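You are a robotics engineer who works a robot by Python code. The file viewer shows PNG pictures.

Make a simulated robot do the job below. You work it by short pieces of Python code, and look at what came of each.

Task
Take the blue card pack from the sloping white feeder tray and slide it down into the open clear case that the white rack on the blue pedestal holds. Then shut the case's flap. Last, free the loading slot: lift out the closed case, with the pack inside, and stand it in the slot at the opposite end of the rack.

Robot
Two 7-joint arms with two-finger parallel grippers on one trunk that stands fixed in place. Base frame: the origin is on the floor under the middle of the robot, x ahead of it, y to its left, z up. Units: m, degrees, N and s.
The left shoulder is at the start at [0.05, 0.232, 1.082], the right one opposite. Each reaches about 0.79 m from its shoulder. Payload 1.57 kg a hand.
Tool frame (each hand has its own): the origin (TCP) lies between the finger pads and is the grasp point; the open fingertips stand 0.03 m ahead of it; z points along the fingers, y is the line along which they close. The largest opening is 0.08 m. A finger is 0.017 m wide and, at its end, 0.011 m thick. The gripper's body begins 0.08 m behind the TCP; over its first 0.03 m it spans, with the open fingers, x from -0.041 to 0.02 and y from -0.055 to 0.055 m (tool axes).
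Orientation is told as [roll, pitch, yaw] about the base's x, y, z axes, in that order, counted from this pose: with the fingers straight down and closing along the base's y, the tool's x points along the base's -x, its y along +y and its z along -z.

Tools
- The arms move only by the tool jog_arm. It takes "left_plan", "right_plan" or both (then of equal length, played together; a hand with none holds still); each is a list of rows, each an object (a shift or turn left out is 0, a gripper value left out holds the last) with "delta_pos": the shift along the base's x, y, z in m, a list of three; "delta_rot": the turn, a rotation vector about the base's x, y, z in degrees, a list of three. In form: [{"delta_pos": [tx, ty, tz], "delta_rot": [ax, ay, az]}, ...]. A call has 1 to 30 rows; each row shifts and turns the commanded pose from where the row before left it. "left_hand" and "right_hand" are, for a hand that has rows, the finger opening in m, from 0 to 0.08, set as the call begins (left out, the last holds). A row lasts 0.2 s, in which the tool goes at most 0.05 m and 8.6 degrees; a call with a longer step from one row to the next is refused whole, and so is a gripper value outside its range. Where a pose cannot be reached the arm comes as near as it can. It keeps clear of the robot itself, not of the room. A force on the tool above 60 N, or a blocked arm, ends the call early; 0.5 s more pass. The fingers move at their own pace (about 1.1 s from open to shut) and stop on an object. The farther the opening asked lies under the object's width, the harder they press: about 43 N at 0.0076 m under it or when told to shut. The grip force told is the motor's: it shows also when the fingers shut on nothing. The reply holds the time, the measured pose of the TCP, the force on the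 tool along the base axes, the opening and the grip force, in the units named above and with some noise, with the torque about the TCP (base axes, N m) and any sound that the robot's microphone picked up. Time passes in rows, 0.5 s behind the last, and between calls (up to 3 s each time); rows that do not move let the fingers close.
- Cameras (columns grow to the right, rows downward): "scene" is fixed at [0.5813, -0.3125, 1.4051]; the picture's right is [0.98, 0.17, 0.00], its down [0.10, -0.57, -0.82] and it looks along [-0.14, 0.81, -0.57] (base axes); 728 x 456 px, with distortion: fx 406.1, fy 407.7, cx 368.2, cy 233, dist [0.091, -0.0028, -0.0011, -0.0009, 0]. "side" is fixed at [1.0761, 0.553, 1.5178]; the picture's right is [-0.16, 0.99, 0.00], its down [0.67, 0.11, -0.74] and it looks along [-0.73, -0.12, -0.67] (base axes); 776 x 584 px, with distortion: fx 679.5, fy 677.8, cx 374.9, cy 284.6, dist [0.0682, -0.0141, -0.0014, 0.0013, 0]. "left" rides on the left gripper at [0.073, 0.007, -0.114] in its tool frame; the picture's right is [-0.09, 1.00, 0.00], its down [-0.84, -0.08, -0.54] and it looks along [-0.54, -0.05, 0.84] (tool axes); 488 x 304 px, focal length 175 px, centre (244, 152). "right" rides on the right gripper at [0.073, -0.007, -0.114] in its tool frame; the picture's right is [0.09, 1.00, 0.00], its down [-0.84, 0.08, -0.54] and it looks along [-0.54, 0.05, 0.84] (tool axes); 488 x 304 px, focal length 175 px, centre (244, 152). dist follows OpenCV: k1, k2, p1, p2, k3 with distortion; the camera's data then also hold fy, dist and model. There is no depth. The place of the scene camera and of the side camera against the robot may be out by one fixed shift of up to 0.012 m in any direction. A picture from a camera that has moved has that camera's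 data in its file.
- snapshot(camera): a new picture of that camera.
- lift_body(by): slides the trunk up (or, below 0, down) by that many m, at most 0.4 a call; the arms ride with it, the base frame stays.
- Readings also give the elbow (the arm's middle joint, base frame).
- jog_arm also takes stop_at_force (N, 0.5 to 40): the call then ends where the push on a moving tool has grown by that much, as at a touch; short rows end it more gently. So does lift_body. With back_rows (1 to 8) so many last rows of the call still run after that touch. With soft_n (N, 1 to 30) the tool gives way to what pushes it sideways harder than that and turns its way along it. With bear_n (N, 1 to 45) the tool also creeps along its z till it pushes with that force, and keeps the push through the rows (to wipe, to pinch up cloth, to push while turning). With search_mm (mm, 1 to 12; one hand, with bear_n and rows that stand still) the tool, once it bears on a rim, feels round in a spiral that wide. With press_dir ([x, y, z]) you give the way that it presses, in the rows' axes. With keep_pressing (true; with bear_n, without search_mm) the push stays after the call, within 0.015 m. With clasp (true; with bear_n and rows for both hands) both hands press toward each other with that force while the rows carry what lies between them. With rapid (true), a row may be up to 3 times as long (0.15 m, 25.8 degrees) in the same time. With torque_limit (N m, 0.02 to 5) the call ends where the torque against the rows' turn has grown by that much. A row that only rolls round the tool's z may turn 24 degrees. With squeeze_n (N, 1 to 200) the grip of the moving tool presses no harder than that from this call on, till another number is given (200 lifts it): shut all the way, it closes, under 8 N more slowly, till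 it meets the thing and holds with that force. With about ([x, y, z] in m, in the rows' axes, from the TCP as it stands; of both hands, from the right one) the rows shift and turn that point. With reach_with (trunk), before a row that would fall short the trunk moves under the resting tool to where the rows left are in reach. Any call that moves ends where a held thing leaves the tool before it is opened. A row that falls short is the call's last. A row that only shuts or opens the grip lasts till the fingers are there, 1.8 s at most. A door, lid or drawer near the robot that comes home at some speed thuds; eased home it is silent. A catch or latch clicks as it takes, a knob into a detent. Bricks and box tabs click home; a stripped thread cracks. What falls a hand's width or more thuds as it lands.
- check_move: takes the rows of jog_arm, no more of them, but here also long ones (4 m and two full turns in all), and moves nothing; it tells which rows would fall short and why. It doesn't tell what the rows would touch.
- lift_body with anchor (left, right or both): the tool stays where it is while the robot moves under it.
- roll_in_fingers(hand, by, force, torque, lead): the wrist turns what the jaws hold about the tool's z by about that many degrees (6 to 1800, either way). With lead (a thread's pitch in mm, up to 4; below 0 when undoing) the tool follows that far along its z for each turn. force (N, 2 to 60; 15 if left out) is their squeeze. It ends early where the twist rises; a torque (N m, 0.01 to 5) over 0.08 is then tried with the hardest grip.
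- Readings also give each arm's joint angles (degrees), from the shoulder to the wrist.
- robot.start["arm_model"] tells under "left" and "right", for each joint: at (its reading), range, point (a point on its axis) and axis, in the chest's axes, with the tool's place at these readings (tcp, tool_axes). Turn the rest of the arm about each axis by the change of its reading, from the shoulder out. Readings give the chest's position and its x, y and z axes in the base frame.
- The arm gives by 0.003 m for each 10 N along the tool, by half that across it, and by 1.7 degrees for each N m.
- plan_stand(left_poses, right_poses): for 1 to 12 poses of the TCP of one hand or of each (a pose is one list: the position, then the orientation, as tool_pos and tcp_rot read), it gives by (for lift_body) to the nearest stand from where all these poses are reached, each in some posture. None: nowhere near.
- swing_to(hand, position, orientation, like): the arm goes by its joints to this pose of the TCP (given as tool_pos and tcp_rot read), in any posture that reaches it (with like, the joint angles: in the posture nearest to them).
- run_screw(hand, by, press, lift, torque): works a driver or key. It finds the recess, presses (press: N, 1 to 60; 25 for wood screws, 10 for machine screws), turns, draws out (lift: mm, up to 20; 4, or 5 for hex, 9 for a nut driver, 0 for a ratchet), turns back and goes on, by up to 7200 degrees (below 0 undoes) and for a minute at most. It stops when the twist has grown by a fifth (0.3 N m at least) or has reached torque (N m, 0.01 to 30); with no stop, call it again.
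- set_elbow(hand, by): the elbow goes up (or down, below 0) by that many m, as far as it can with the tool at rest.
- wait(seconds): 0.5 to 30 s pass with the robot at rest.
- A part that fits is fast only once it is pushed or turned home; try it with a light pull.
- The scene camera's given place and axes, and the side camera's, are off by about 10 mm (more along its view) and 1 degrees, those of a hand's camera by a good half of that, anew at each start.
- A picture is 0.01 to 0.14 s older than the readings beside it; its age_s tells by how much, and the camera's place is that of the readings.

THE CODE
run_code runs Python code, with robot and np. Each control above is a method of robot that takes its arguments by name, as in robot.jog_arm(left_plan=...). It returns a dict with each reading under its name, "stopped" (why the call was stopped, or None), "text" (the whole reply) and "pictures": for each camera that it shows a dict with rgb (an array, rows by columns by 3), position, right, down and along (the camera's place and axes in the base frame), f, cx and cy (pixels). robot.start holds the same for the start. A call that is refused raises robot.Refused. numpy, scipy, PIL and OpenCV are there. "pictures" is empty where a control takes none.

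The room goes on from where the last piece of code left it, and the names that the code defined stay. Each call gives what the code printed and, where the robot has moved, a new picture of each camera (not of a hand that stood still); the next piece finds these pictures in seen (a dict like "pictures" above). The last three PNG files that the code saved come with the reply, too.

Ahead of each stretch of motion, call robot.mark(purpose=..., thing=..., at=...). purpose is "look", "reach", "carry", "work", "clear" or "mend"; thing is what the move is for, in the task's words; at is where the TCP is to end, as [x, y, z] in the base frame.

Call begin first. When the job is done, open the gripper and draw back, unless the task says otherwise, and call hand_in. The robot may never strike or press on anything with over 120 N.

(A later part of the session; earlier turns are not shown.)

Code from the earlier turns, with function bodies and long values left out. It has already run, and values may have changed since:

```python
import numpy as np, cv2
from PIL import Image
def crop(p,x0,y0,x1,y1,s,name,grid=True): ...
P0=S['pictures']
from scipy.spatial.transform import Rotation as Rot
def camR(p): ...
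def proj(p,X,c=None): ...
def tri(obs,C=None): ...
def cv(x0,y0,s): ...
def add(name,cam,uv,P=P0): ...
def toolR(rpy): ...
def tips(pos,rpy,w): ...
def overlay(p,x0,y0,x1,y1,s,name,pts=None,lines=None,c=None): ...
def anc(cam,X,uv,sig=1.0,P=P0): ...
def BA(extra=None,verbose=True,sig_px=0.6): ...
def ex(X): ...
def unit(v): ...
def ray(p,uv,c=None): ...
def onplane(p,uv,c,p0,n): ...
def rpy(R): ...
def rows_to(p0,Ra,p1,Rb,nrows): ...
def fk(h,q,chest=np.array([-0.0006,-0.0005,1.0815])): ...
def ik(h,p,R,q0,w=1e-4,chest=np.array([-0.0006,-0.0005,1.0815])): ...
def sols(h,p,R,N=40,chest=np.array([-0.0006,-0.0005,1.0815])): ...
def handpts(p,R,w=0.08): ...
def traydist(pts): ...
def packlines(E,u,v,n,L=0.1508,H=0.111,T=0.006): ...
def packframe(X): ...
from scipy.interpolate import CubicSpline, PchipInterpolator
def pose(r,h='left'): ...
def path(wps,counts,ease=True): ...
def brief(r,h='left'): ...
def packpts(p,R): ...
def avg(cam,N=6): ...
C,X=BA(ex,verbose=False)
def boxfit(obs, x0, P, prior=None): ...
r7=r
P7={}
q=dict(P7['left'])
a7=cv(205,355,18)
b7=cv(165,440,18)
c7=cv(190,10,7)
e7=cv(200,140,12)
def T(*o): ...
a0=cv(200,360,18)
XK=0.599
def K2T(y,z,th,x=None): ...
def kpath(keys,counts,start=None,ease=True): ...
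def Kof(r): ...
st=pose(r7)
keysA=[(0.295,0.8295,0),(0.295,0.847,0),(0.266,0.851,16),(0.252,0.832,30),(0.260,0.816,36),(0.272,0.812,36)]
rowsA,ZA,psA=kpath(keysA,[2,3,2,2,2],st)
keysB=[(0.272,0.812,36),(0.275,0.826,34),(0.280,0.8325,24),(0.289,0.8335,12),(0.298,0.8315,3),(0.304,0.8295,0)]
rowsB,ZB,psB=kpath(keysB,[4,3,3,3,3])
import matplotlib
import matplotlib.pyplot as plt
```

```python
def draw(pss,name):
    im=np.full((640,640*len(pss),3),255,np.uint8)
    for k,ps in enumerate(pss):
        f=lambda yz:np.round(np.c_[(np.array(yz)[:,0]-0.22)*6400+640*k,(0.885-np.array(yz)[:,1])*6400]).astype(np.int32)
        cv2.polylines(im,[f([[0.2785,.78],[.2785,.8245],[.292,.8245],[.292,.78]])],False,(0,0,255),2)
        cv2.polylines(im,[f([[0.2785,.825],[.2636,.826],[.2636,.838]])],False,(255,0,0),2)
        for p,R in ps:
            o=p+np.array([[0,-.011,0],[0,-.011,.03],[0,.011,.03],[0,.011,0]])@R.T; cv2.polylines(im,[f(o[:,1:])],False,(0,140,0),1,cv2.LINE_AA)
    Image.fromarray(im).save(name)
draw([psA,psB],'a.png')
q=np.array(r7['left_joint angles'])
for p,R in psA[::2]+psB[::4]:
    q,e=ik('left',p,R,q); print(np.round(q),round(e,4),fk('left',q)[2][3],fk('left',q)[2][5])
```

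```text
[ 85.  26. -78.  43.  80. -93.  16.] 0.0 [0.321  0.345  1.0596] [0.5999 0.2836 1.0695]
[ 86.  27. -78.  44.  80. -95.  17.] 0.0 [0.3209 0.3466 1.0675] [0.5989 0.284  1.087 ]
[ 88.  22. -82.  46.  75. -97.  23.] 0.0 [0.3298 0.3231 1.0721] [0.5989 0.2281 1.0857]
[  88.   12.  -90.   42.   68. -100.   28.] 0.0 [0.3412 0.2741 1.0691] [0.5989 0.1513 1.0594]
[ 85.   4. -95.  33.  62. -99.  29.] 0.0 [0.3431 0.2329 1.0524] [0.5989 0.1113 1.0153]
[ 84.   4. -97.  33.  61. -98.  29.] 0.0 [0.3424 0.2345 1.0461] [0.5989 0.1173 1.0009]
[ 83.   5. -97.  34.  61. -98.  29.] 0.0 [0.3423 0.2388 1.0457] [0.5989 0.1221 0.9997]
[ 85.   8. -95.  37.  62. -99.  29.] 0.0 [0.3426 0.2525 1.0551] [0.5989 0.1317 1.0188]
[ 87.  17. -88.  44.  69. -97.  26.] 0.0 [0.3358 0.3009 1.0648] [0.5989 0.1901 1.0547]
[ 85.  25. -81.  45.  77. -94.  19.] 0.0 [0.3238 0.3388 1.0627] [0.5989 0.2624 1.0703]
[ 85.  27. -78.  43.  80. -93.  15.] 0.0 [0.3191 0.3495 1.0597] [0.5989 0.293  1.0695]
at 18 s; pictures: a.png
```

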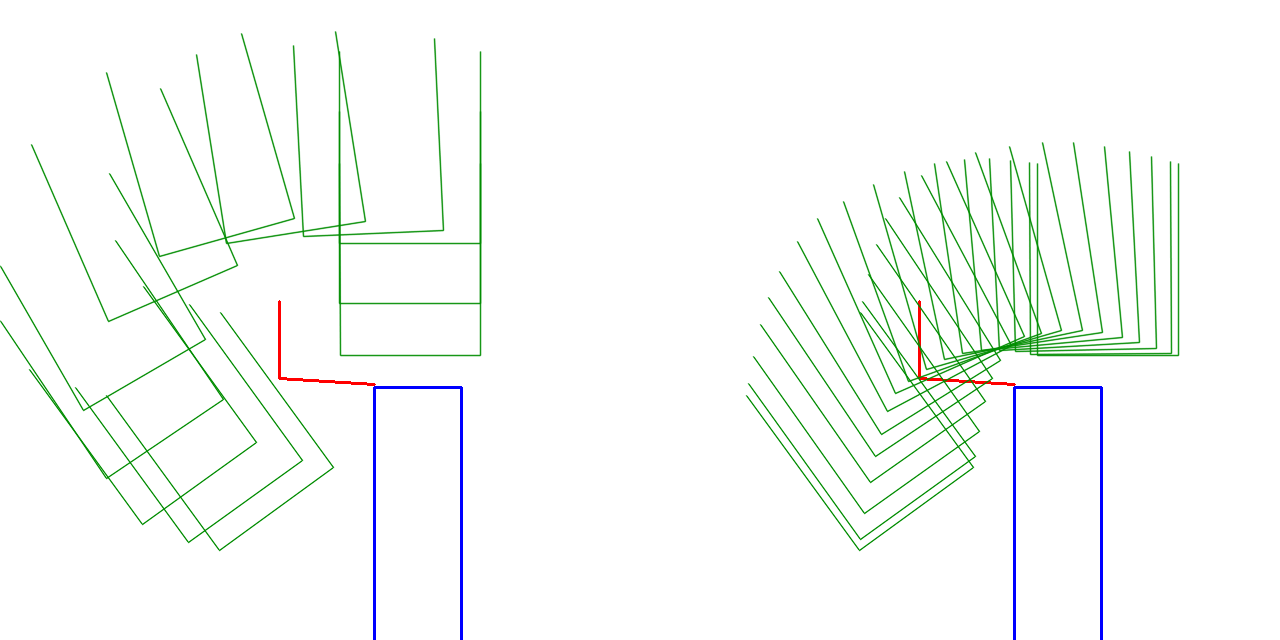

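```python
robot.mark(purpose='reach',thing="case's flap",at=[float(a) for a in psA[-1][0]])
r=robot.jog_arm(left_plan=rowsA,left_hand=0.0); brief(r); r8=r; print('K',Kof(r))
P8={}
for c in ('scene','side','left'): P8[c],s=avg(c,6)
crop(P8['side'],150,355,270,505,8,'a.png')
crop(P8['left'],190,0,330,220,5,'b.png')
```

```text
stopped None
time_s: 20.7
left_tool_pos: [0.6012, 0.246, 0.8283]
left_tcp_rot: [36.0, -0.2, -0.2]
left_contact_force: [-0.4, -0.3, 1.0]
left_moment: [-0.03, 0.02, 0.02]
left_width: 0.0
left_grip_force: 33.5
left_joint angles: [82.7, 4.4, -94.9, 31.9, 58.9, -98.1, 27.9]
left_elbow: [0.342, 0.2346, 1.0446]
left joints allow a turn about the tool's z of: [200.0, -150.0]
chest position: [0.001, 0.0009, 1.0831]
K [0.6014 0.2725 0.8105]
at 21 s; pictures: scene, left, side, a.png, b.png
```

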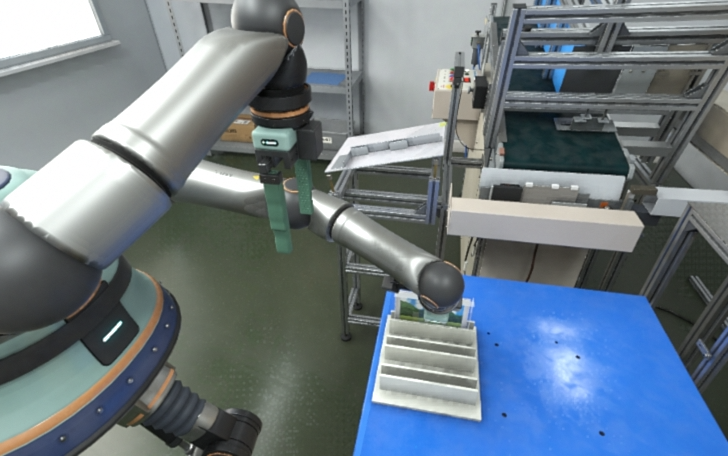

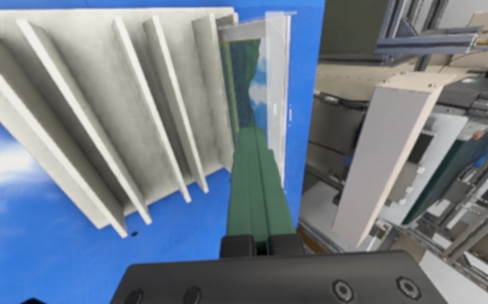

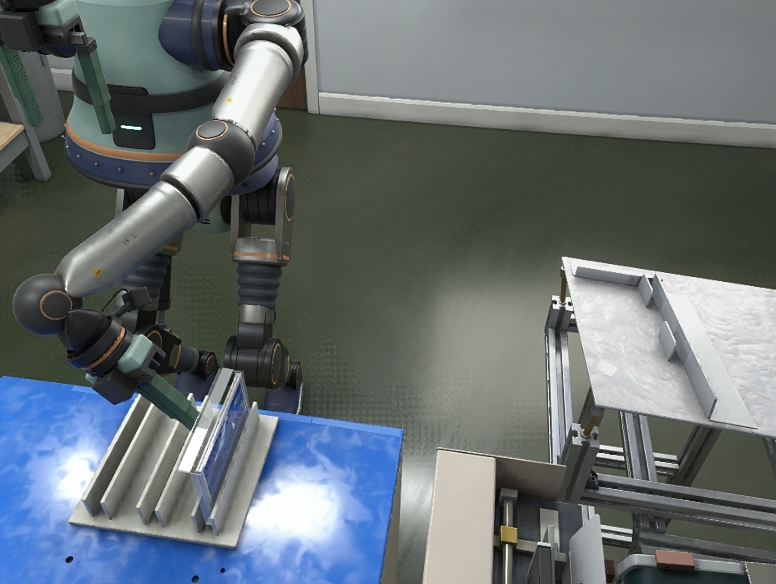

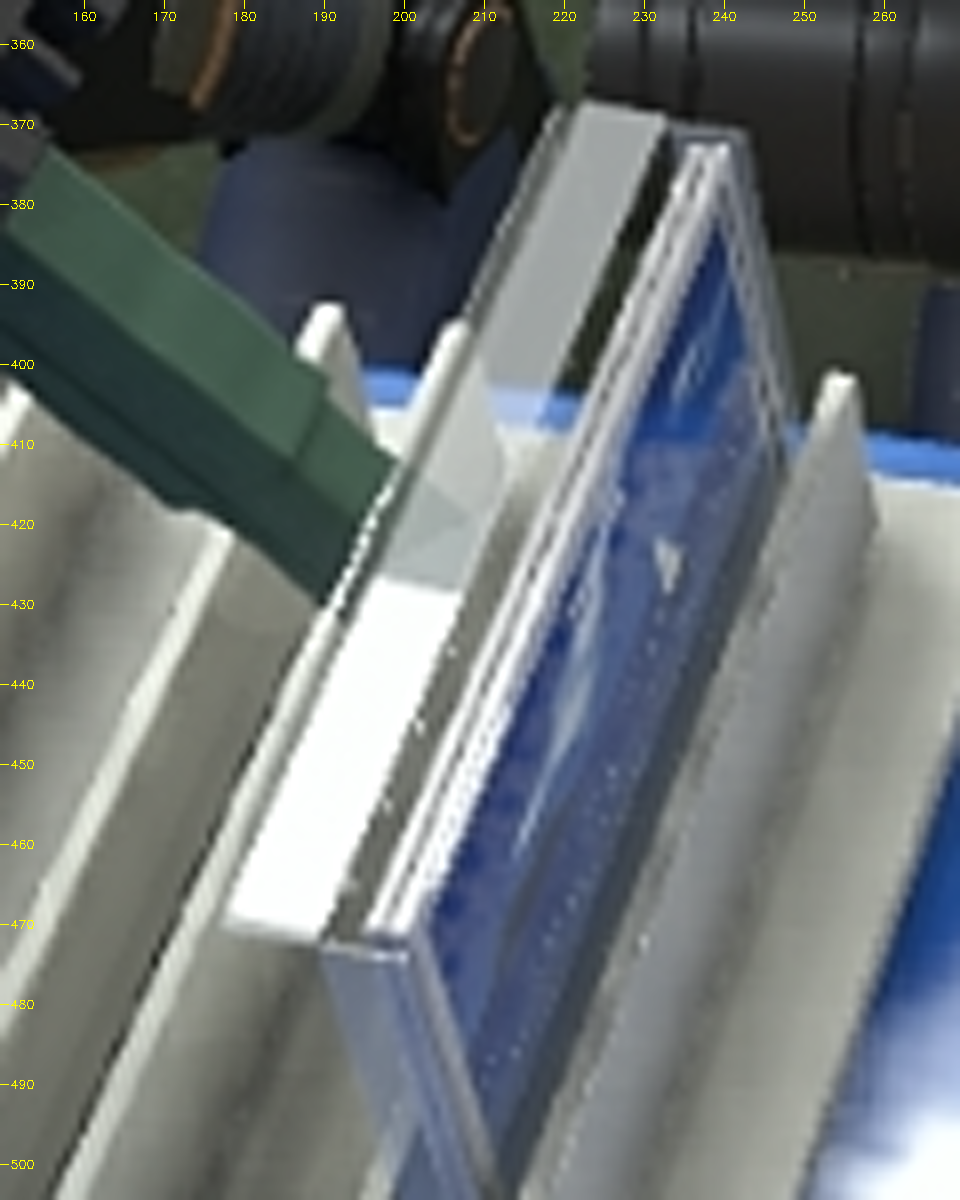

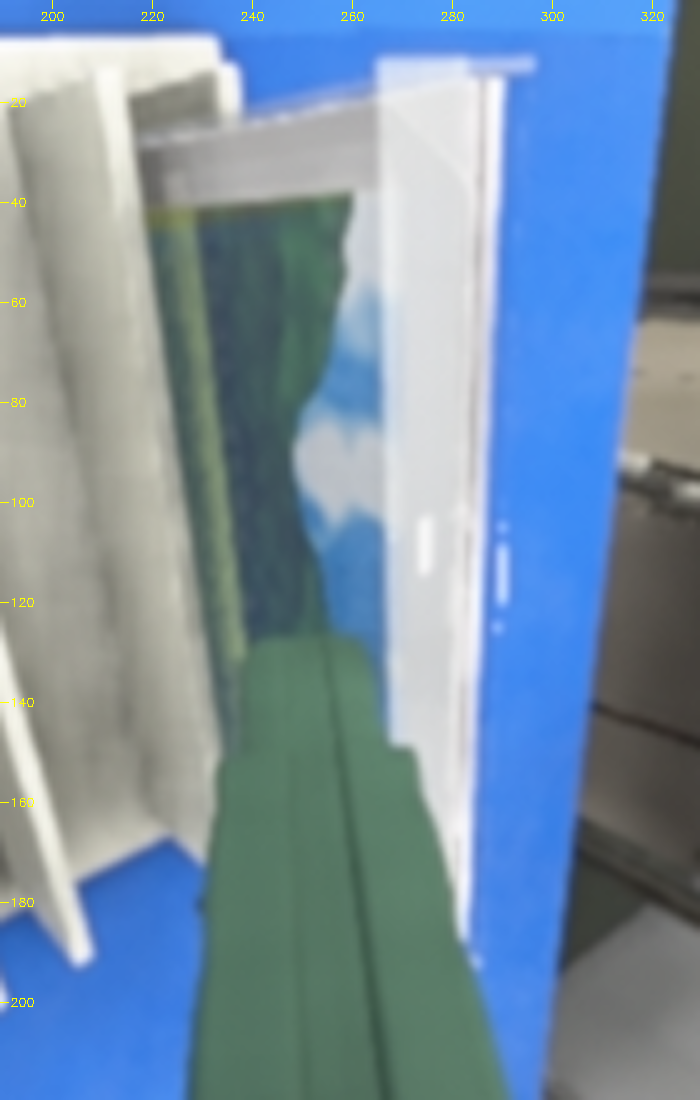

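```python
a8=cv(150,355,8); b8=cv(190,0,5)
def xline(obs,P):
    A=[];b=[]
    for c,uv in obs:
        t,d=ray(P[c],uv,C[c]); nn=unit(np.cross(d,[1,0,0])); A.append(nn[1:]); b.append(nn@t)
    return np.linalg.lstsq(np.array(A),np.array(b),rcond=None)[0]
print('lip top',xline([('side',a8(378,500)),('side',a8(340,590)),('left',b8(426,545))],P8))
print('flap outer',xline([('side',a8(380,577)),('left',b8(386,545))],P8))
print('front rim',xline([('side',a8(403,955)),('side',a8(745,132)),('left',b8(502,570))],P8))
print('hinge',xline([('side',a8(322,938)),('side',a8(668,117)),('left',b8(468,60))],P8))
im=P8['left']['rgb'].astype(float); q=dict(P8['left']); q['rgb']=np.clip((im-170)*4,0,255).astype(np.uint8)
crop(q,245,0,315,70,14,'a.png')
crop(P8['left'],245,0,315,70,14,'b.png')
```

```text
lip top [0.2629 0.8339]
flap outer [0.2643 0.8247]
front rim [0.291  0.8233]
hinge [0.2785 0.8247]
at 21 s; pictures: a.png, b.png
```

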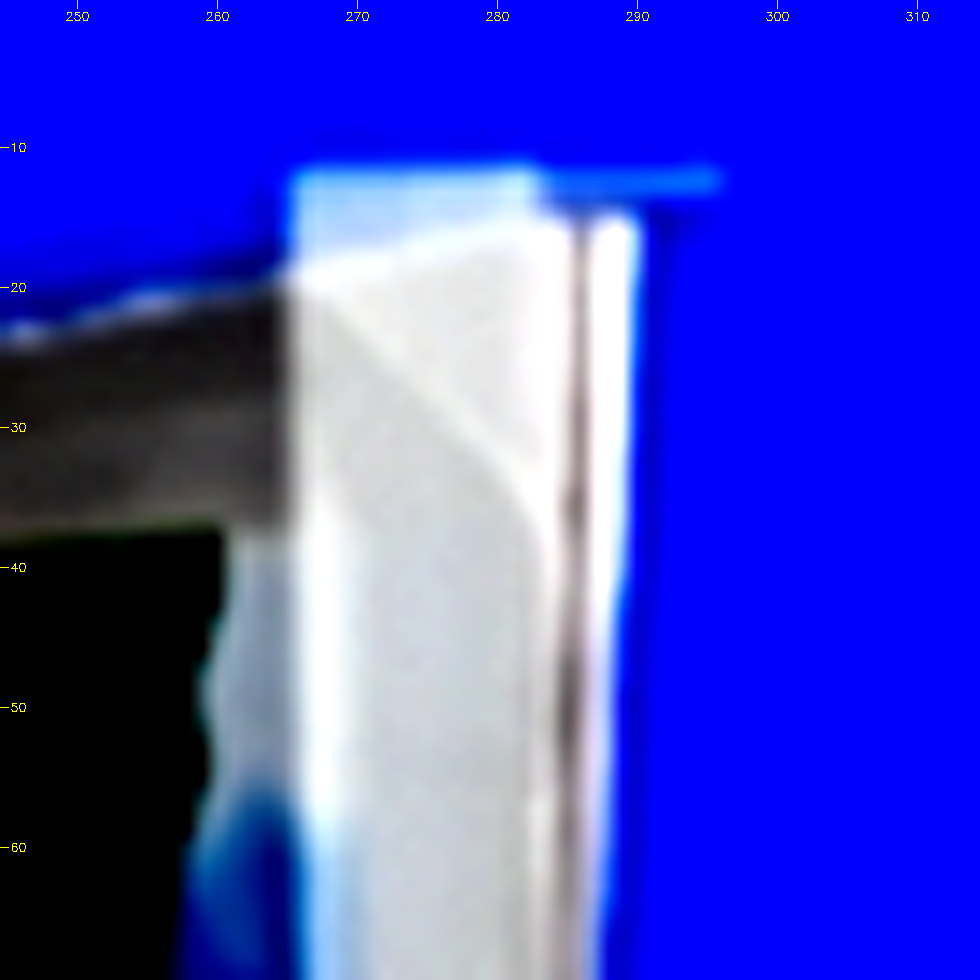

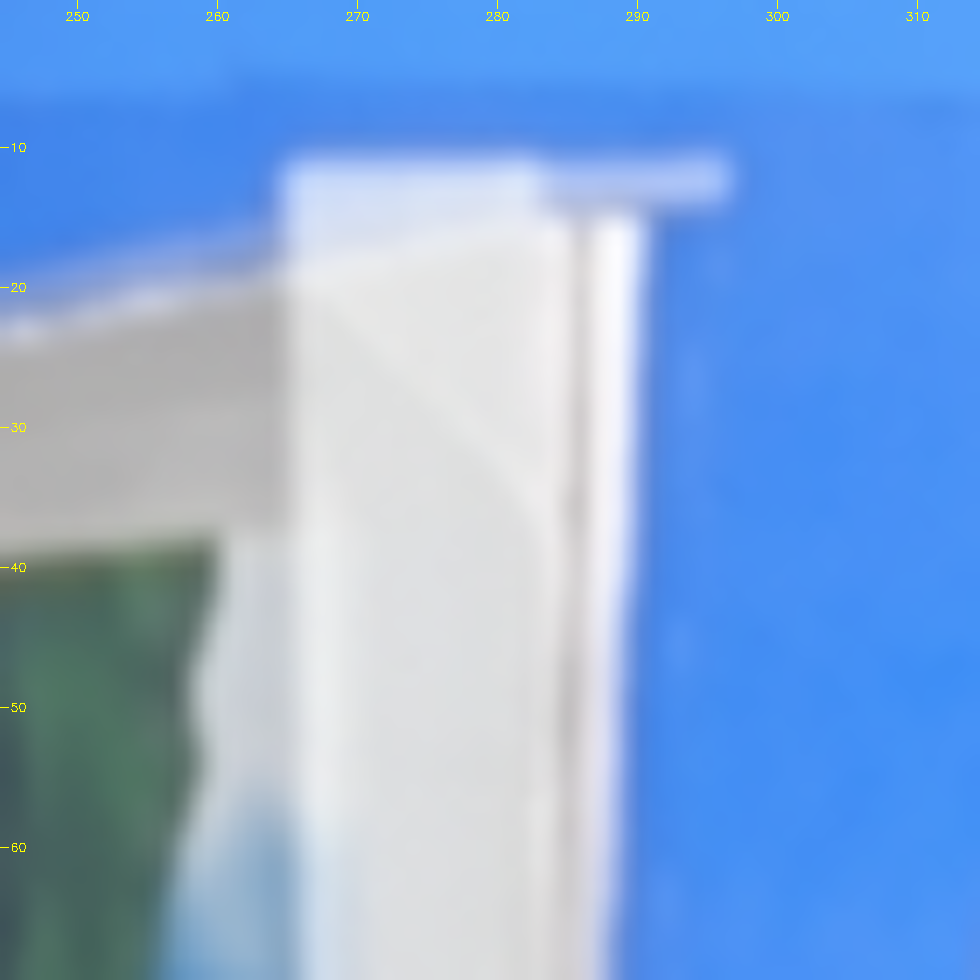

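```python
robot.mark(purpose='work',thing="case's flap",at=[float(a) for a in psB[-1][0]])
r=robot.jog_arm(left_plan=rowsB[:8],stop_at_force=6); brief(r); r9=r; print('K',Kof(r),ZB[8])
P9={}
for c in ('scene','side','left'): P9[c],s=avg(c,4)
crop(P9['side'],150,355,270,505,8,'a.png')
crop(P9['left'],190,0,330,220,5,'b.png')
```

```text
stopped None
time_s: 22.8
left_tool_pos: [0.5991, 0.2626, 0.8568]
left_tcp_rot: [20.1, 0.0, -0.2]
left_contact_force: [-0.8, -0.9, 0.7]
left_moment: [-0.01, 0.0, -0.01]
left_width: 0.0
left_grip_force: 32.7
left_joint angles: [87.1, 17.4, -89.3, 44.4, 70.1, -96.8, 26.1]
left_elbow: [0.3352, 0.3011, 1.0692]
left joints allow a turn about the tool's z of: [200.0, -150.0]
chest position: [0.0006, 0.0005, 1.0806]
K [0.5992 0.2832 0.8324] [ 0.2826  0.833  20.0346]
at 23 s; pictures: scene, left, side, a.png, b.png
```

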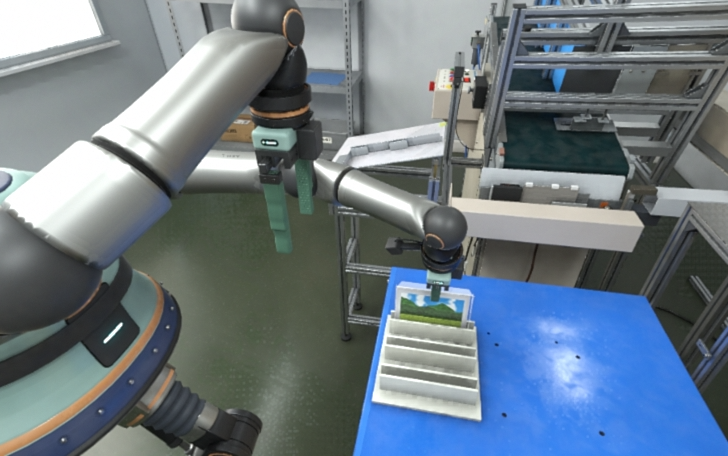

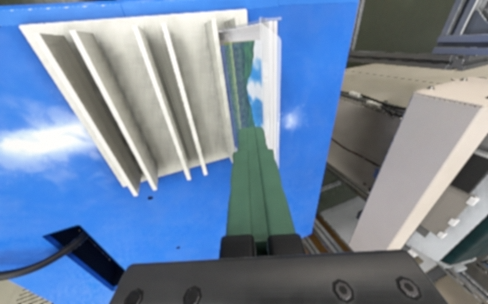

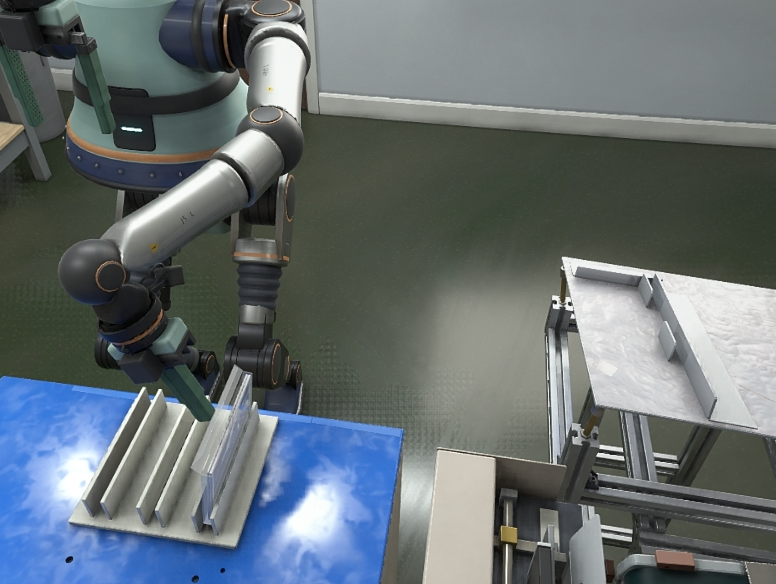

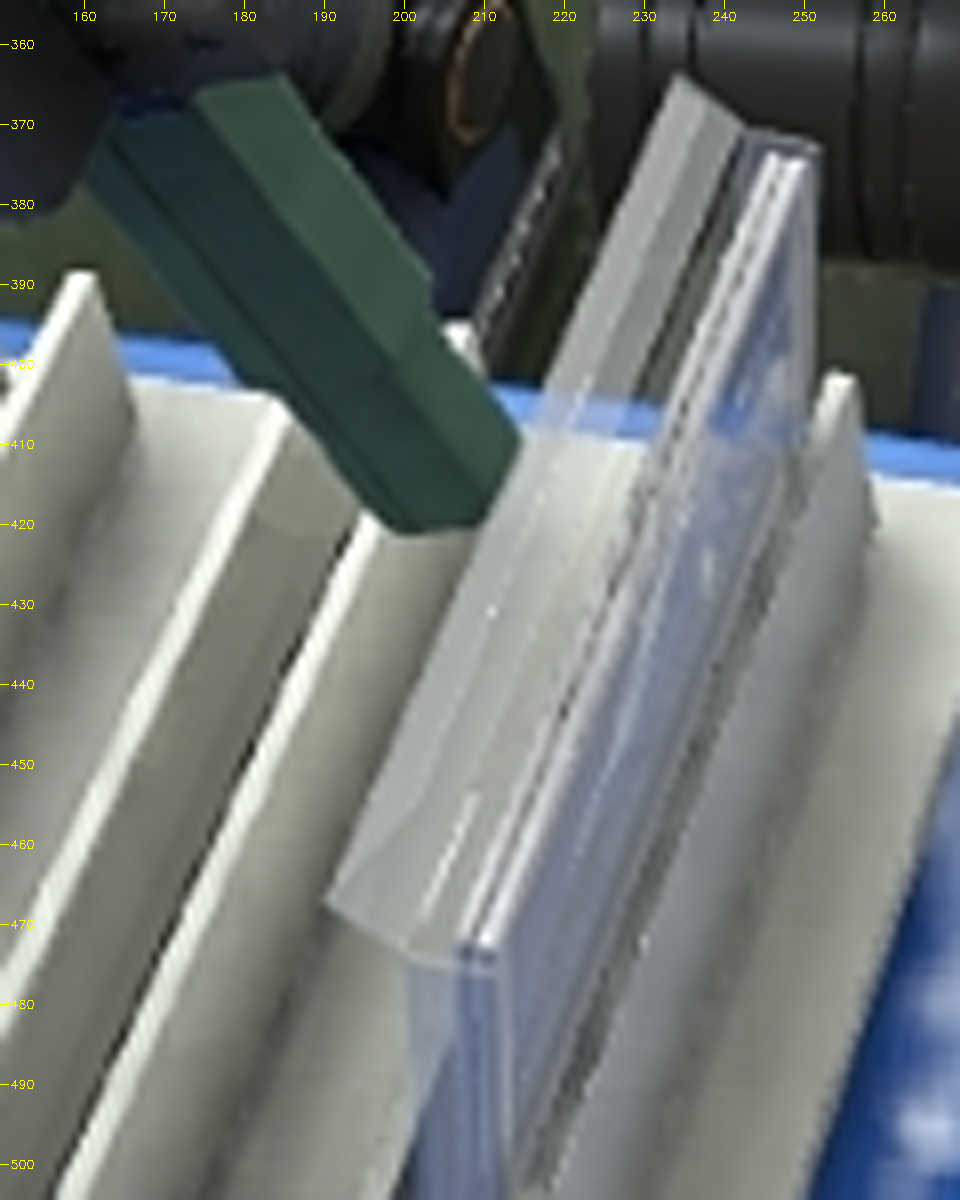

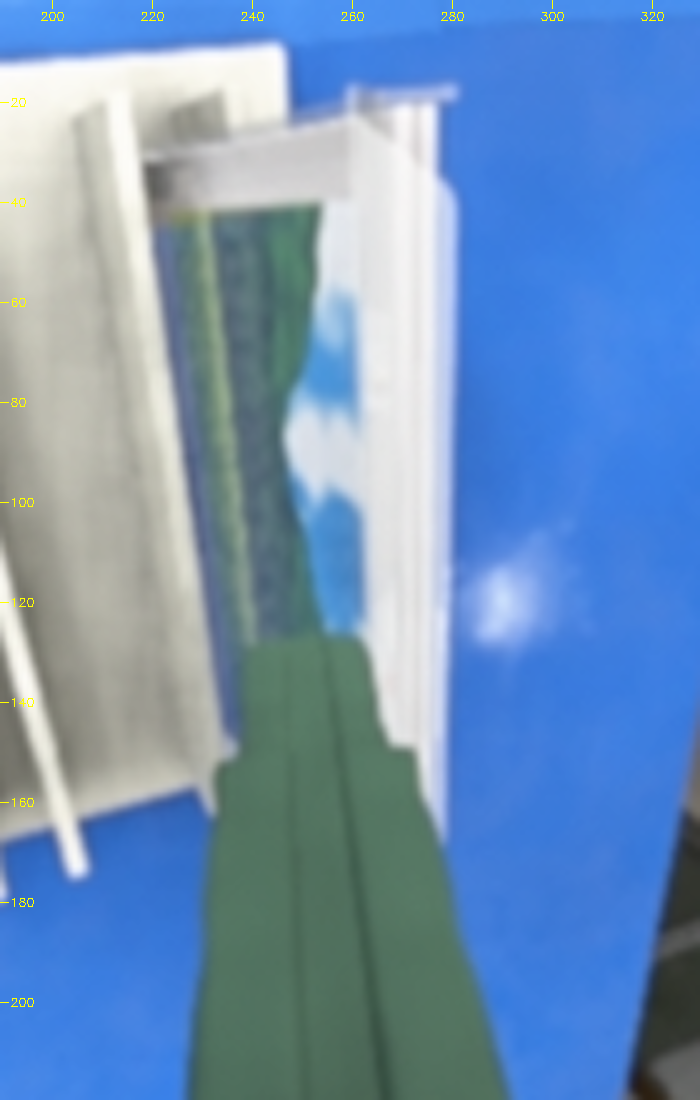

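```python
print('lip edge',xline([('side',a8(493,610)),('side',a8(588,378)),('left',b8(457,210)),('left',b8(450,570))],P9))
print('flap outer',xline([('side',a8(328,903)),('side',a8(679,73)),('left',b8(348,88)),('left',b8(362,620))],P9))
for nm,a,xx in (('flap out +x',(328,903),0.678),('hinge +x',(405,952),0.678),('front +x',(497,966),0.678),('flap out -x',(679,73),0.5198),('hinge -x',(745,128),0.5198),('front -x',(822,146),0.5198)): print(nm,onplane(P9['side'],a8(*a),C['side'],[xx,0,0],[1,0,0]))
print('old lip',xline([('side',a8(378,500)),('side',a8(340,590)),('left',(283,38))],P8))
crop(P9['side'],180,435,235,545,10,'a.png')
crop(P9['scene'],385,270,490,345,10,'b.png')
crop(P9['left'],235,5,305,75,14,'c.png')
```

```text
lip edge [0.2911 0.8447]
flap outer [0.2813 0.8347]
flap out +x [0.678  0.2821 0.8372]
hinge +x [0.678  0.2918 0.827 ]
front +x [0.678  0.3055 0.8267]
flap out -x [0.5198 0.2827 0.8379]
hinge -x [0.5198 0.2924 0.8258]
front -x [0.5198 0.3054 0.8237]
old lip [0.2647 0.838 ]
at 23 s; pictures: a.png, b.png, c.png
```

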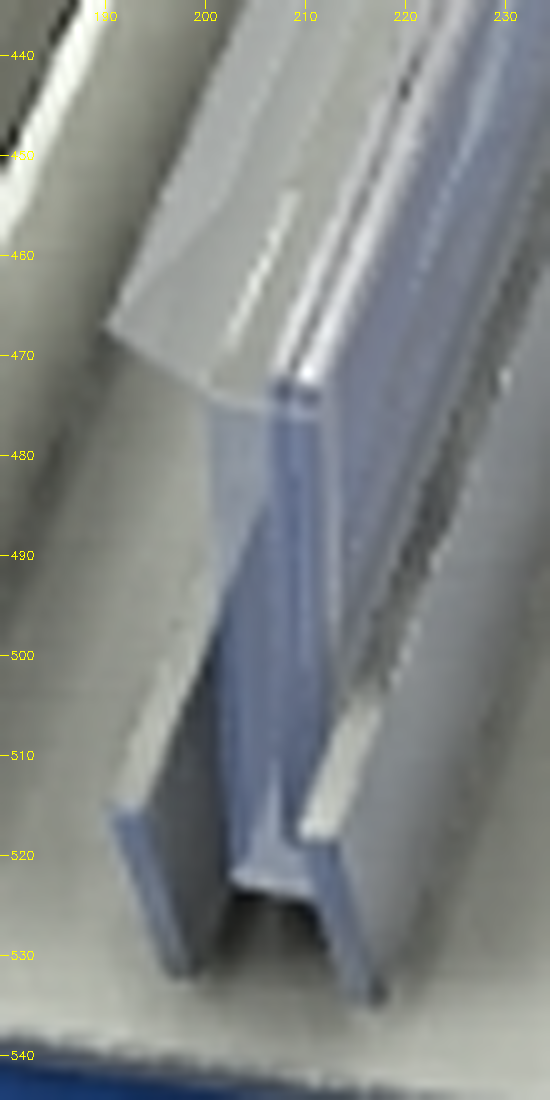

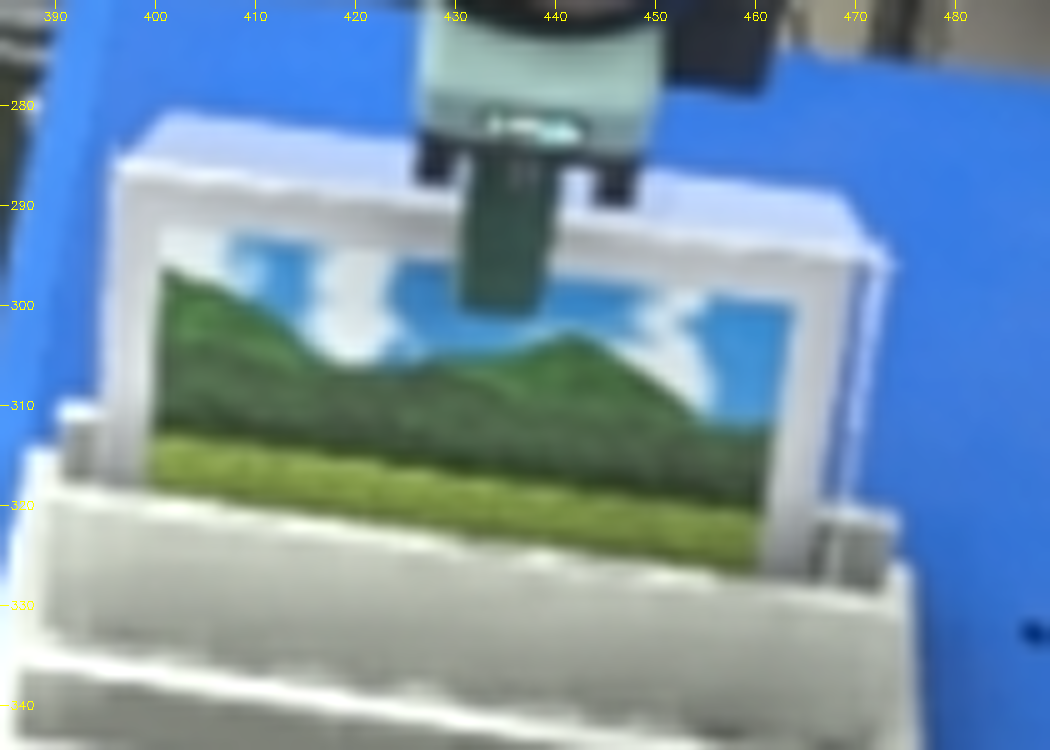

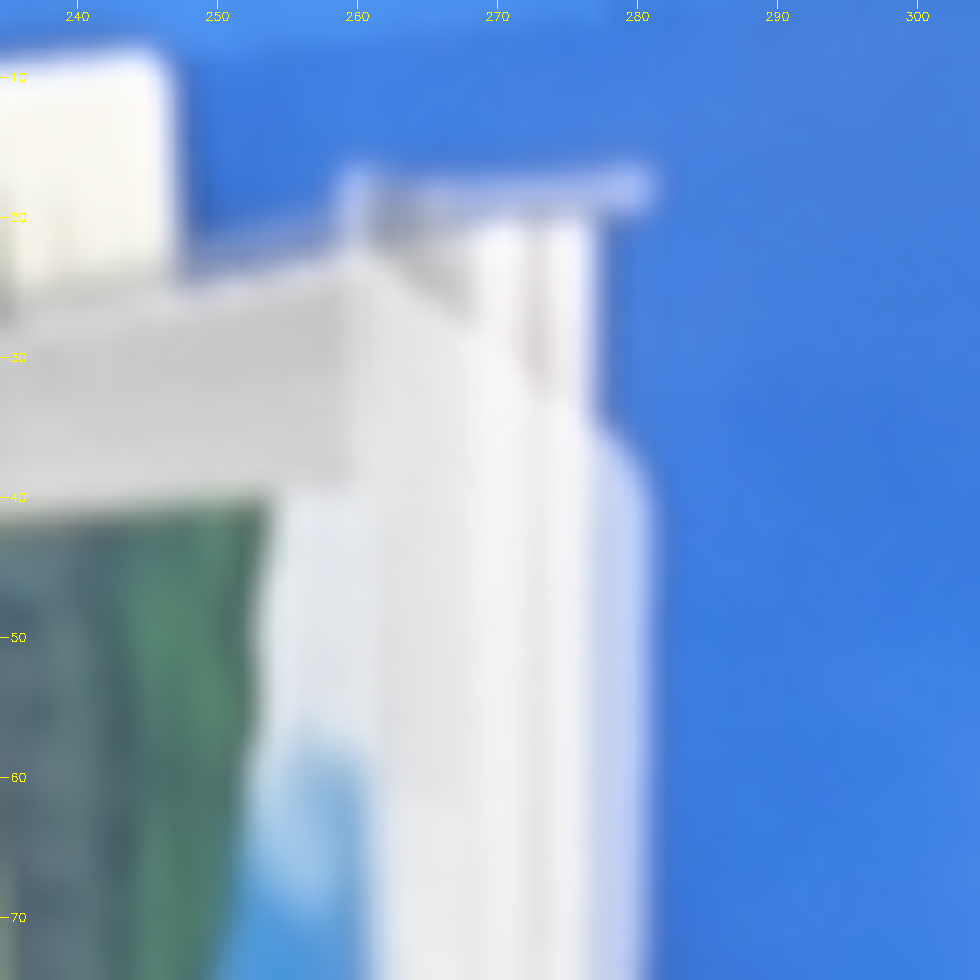

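```python
keysC=[tuple(ZB[8]),(0.2905,0.8350,15),(0.299,0.8350,8),(0.3075,0.8335,0),(0.3135,0.8305,-7)]
rowsC,ZC,psC=kpath(keysC,[3,3,3,3])
robot.mark(purpose='work',thing="case's flap",at=[0.599,0.306,0.854])
r=robot.jog_arm(left_plan=rowsC,stop_at_force=5); brief(r); r10=r; print('K',Kof(r))
P10={}
for c in ('scene','side','left'): P10[c],s=avg(c,4)
crop(P10['side'],170,355,290,505,8,'a.png')
crop(P10['left'],190,0,330,220,5,'b.png')
```

```text
rows 12 max 0.004407655022437785 2.9209876543209883
stopped None
time_s: 25.8
left_tool_pos: [0.6003, 0.3072, 0.8622]
left_tcp_rot: [-6.9, -0.2, -0.1]
left_contact_force: [0.5, -0.7, -0.2]
left_moment: [0.02, -0.03, -0.05]
left_width: 0.0
left_grip_force: 33.0
left_joint angles: [84.0, 29.4, -75.0, 40.1, 84.2, -92.2, 9.9]
left_elbow: [0.3154, 0.3582, 1.0556]
left joints allow a turn about the tool's z of: [180.0, -160.0]
chest position: [0.0006, 0.0005, 1.0806]
K [0.6004 0.3145 0.8311]
at 26 s; pictures: scene, left, side, a.png, b.png
```

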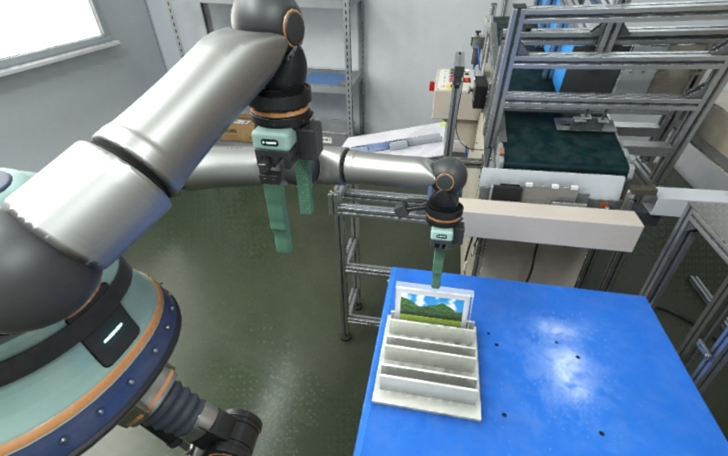

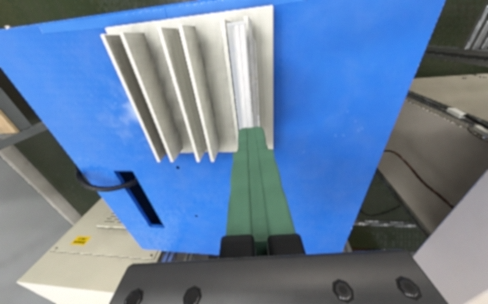

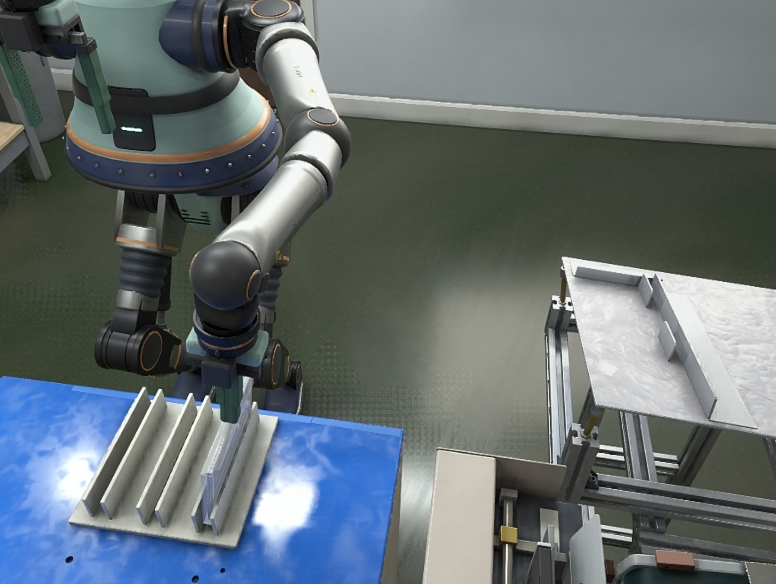

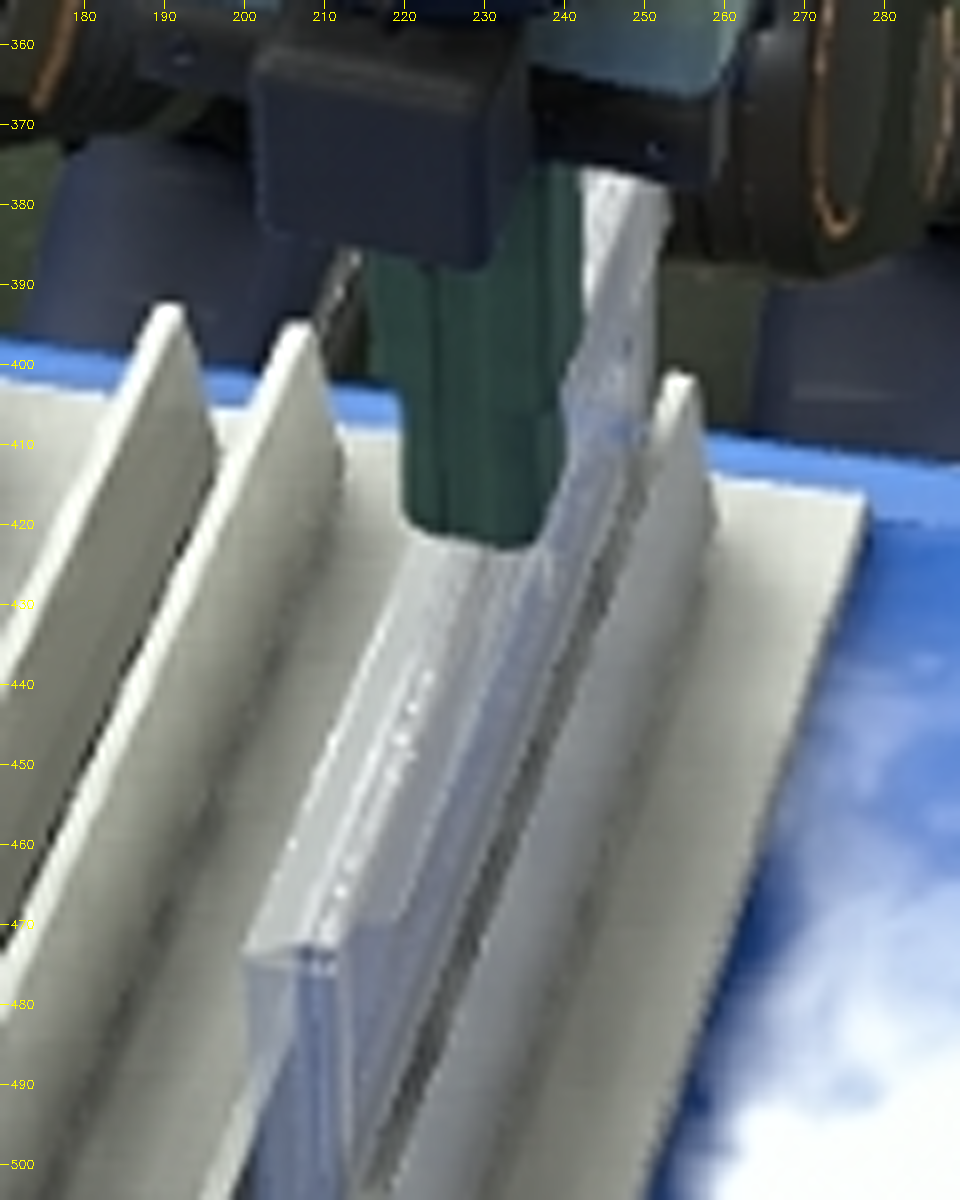

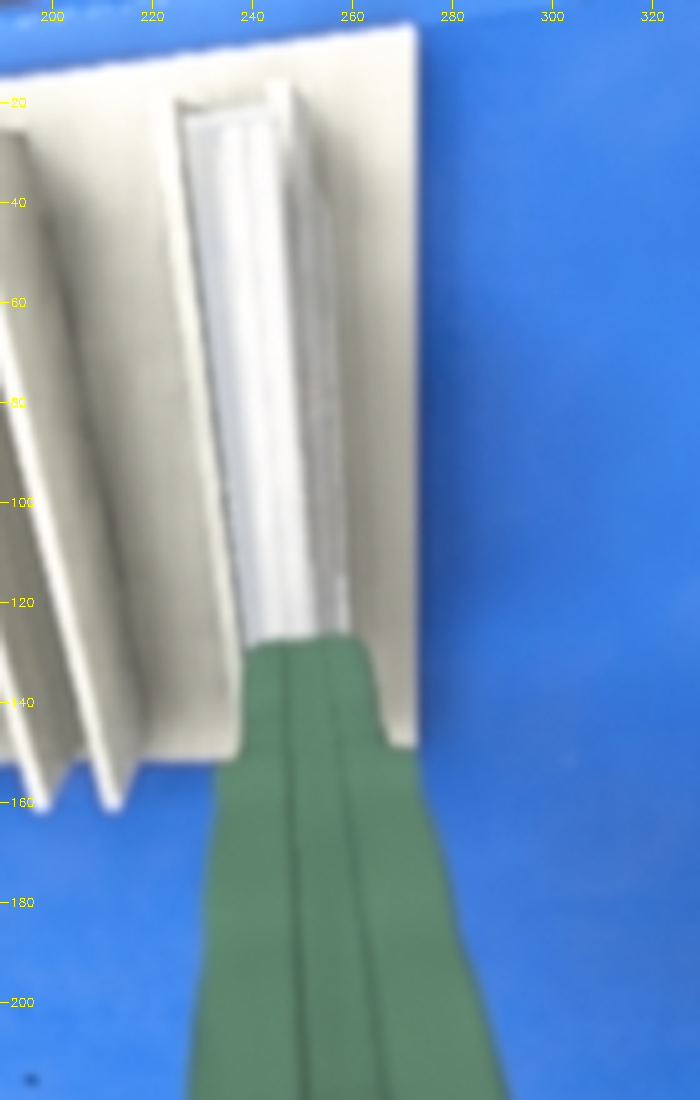

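```python
p,R=pose(r10); d=R[:,2]
rows=[dict(delta_pos=[float(a) for a in d*s]) for s in (0.002,0.002,0.0015,0.001,0.001,0.001,0.001,0.001,0.001,0.001)]
r=robot.jog_arm(left_plan=rows,stop_at_force=7); brief(r); r11=r; print('K',Kof(r))
P11={}
for c in ('scene','side','left'): P11[c],s=avg(c,4)
crop(P11['side'],185,440,240,495,18,'a.png')
crop(P11['left'],190,0,330,220,5,'b.png')
```

```text
stopped stopped in row 10 (left hand): the force on the tool changed by as much as was asked; the commanded pose now lies on the row's line, as far along as the tool got
time_s: 28.4
left_tool_pos: [0.6006, 0.3054, 0.8544]
left_tcp_rot: [-7.1, -0.2, 0.1]
left_contact_force: [-0.2, -0.1, 1.6]
left_moment: [0.02, 0.01, 0.03]
left_width: 0.0
left_grip_force: 33.6
left_joint angles: [83.0, 29.3, -74.7, 40.1, 83.9, -91.4, 9.8]
left_elbow: [0.3148, 0.358, 1.0549]
left joints allow a turn about the tool's z of: [180.0, -160.0]
chest position: [0.0005, 0.0006, 1.0806]
heard: click
stopped in row 10 (left hand): the force on the tool changed by as much as was asked; the commanded pose now lies on the row's line, as far along as the tool got
K [0.6007 0.3126 0.8233]
at 28 s; pictures: scene, left, side, a.png, b.png
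```

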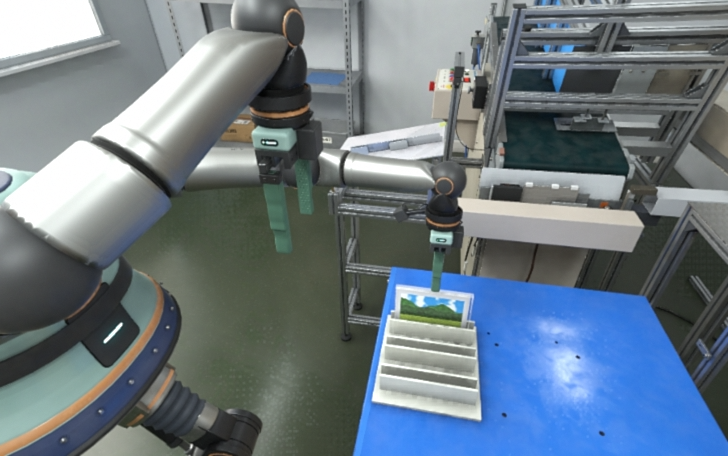

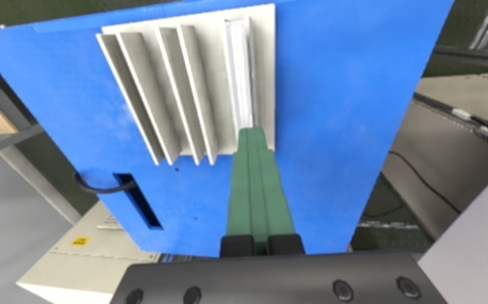

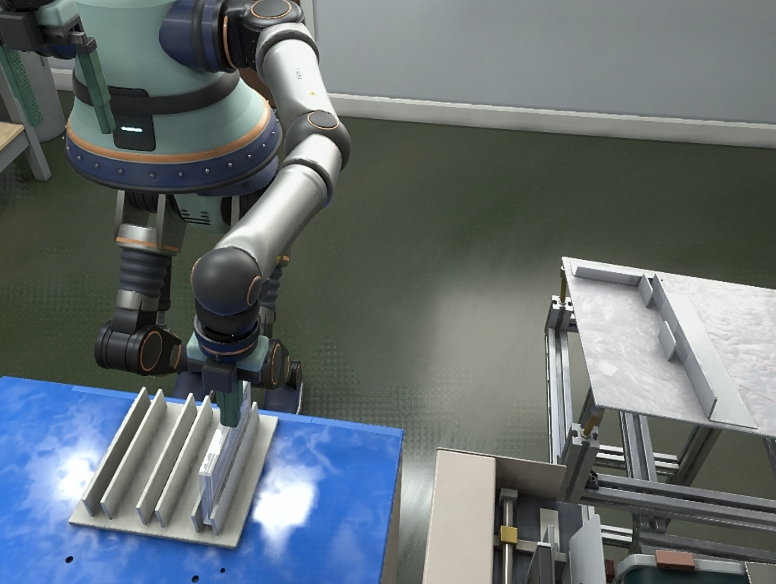

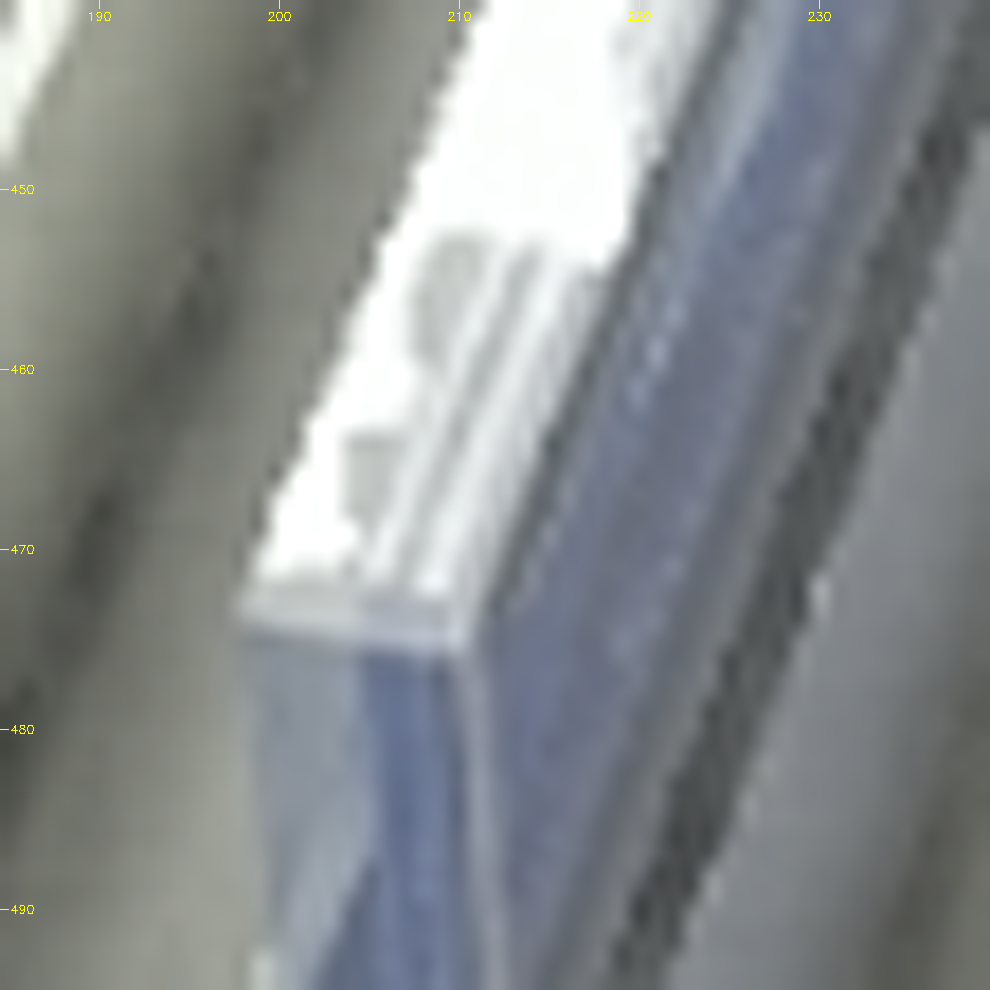

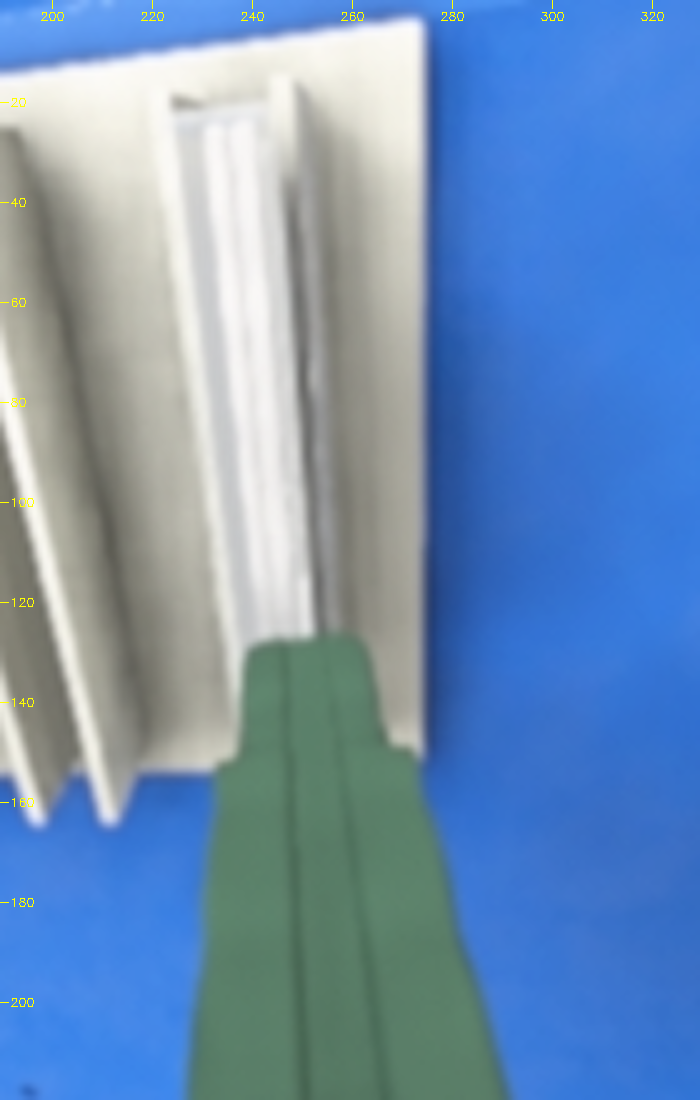

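```python
robot.mark(purpose='reach',thing='closed case',at=[0.599,0.296,0.82])
p,R=pose(r11); d=-R[:,2]
rows=[dict(delta_pos=[float(a) for a in d*0.004]),dict(delta_pos=[float(a) for a in d*0.005+np.array([0,-0.003,0])])]
r=robot.jog_arm(left_plan=rows); brief(r); r12=r; print('K',Kof(r))
P12={}
for c in ('scene','side','left'): P12[c],s=avg(c,5)
crop(P12['side'],180,435,235,545,10,'a.png')
crop(P12['left'],190,0,330,220,5,'b.png')
crop(P12['scene'],385,270,490,345,10,'c.png')
```

```text
stopped None
time_s: 29.0
left_tool_pos: [0.6, 0.3026, 0.8623]
left_tcp_rot: [-7.0, -0.2, 0.1]
left_contact_force: [0.1, 0.1, -0.2]
left_moment: [-0.01, -0.03, 0.02]
left_width: 0.0
left_grip_force: 33.3
left_joint angles: [83.7, 29.3, -74.5, 40.5, 83.9, -92.3, 10.3]
left_elbow: [0.3195, 0.3597, 1.0568]
left joints allow a turn about the tool's z of: [180.0, -160.0]
chest position: [0.0006, 0.0005, 1.0806]
K [0.6001 0.3099 0.8312]
at 29 s; pictures: scene, left, side, a.png, b.png, c.png
```

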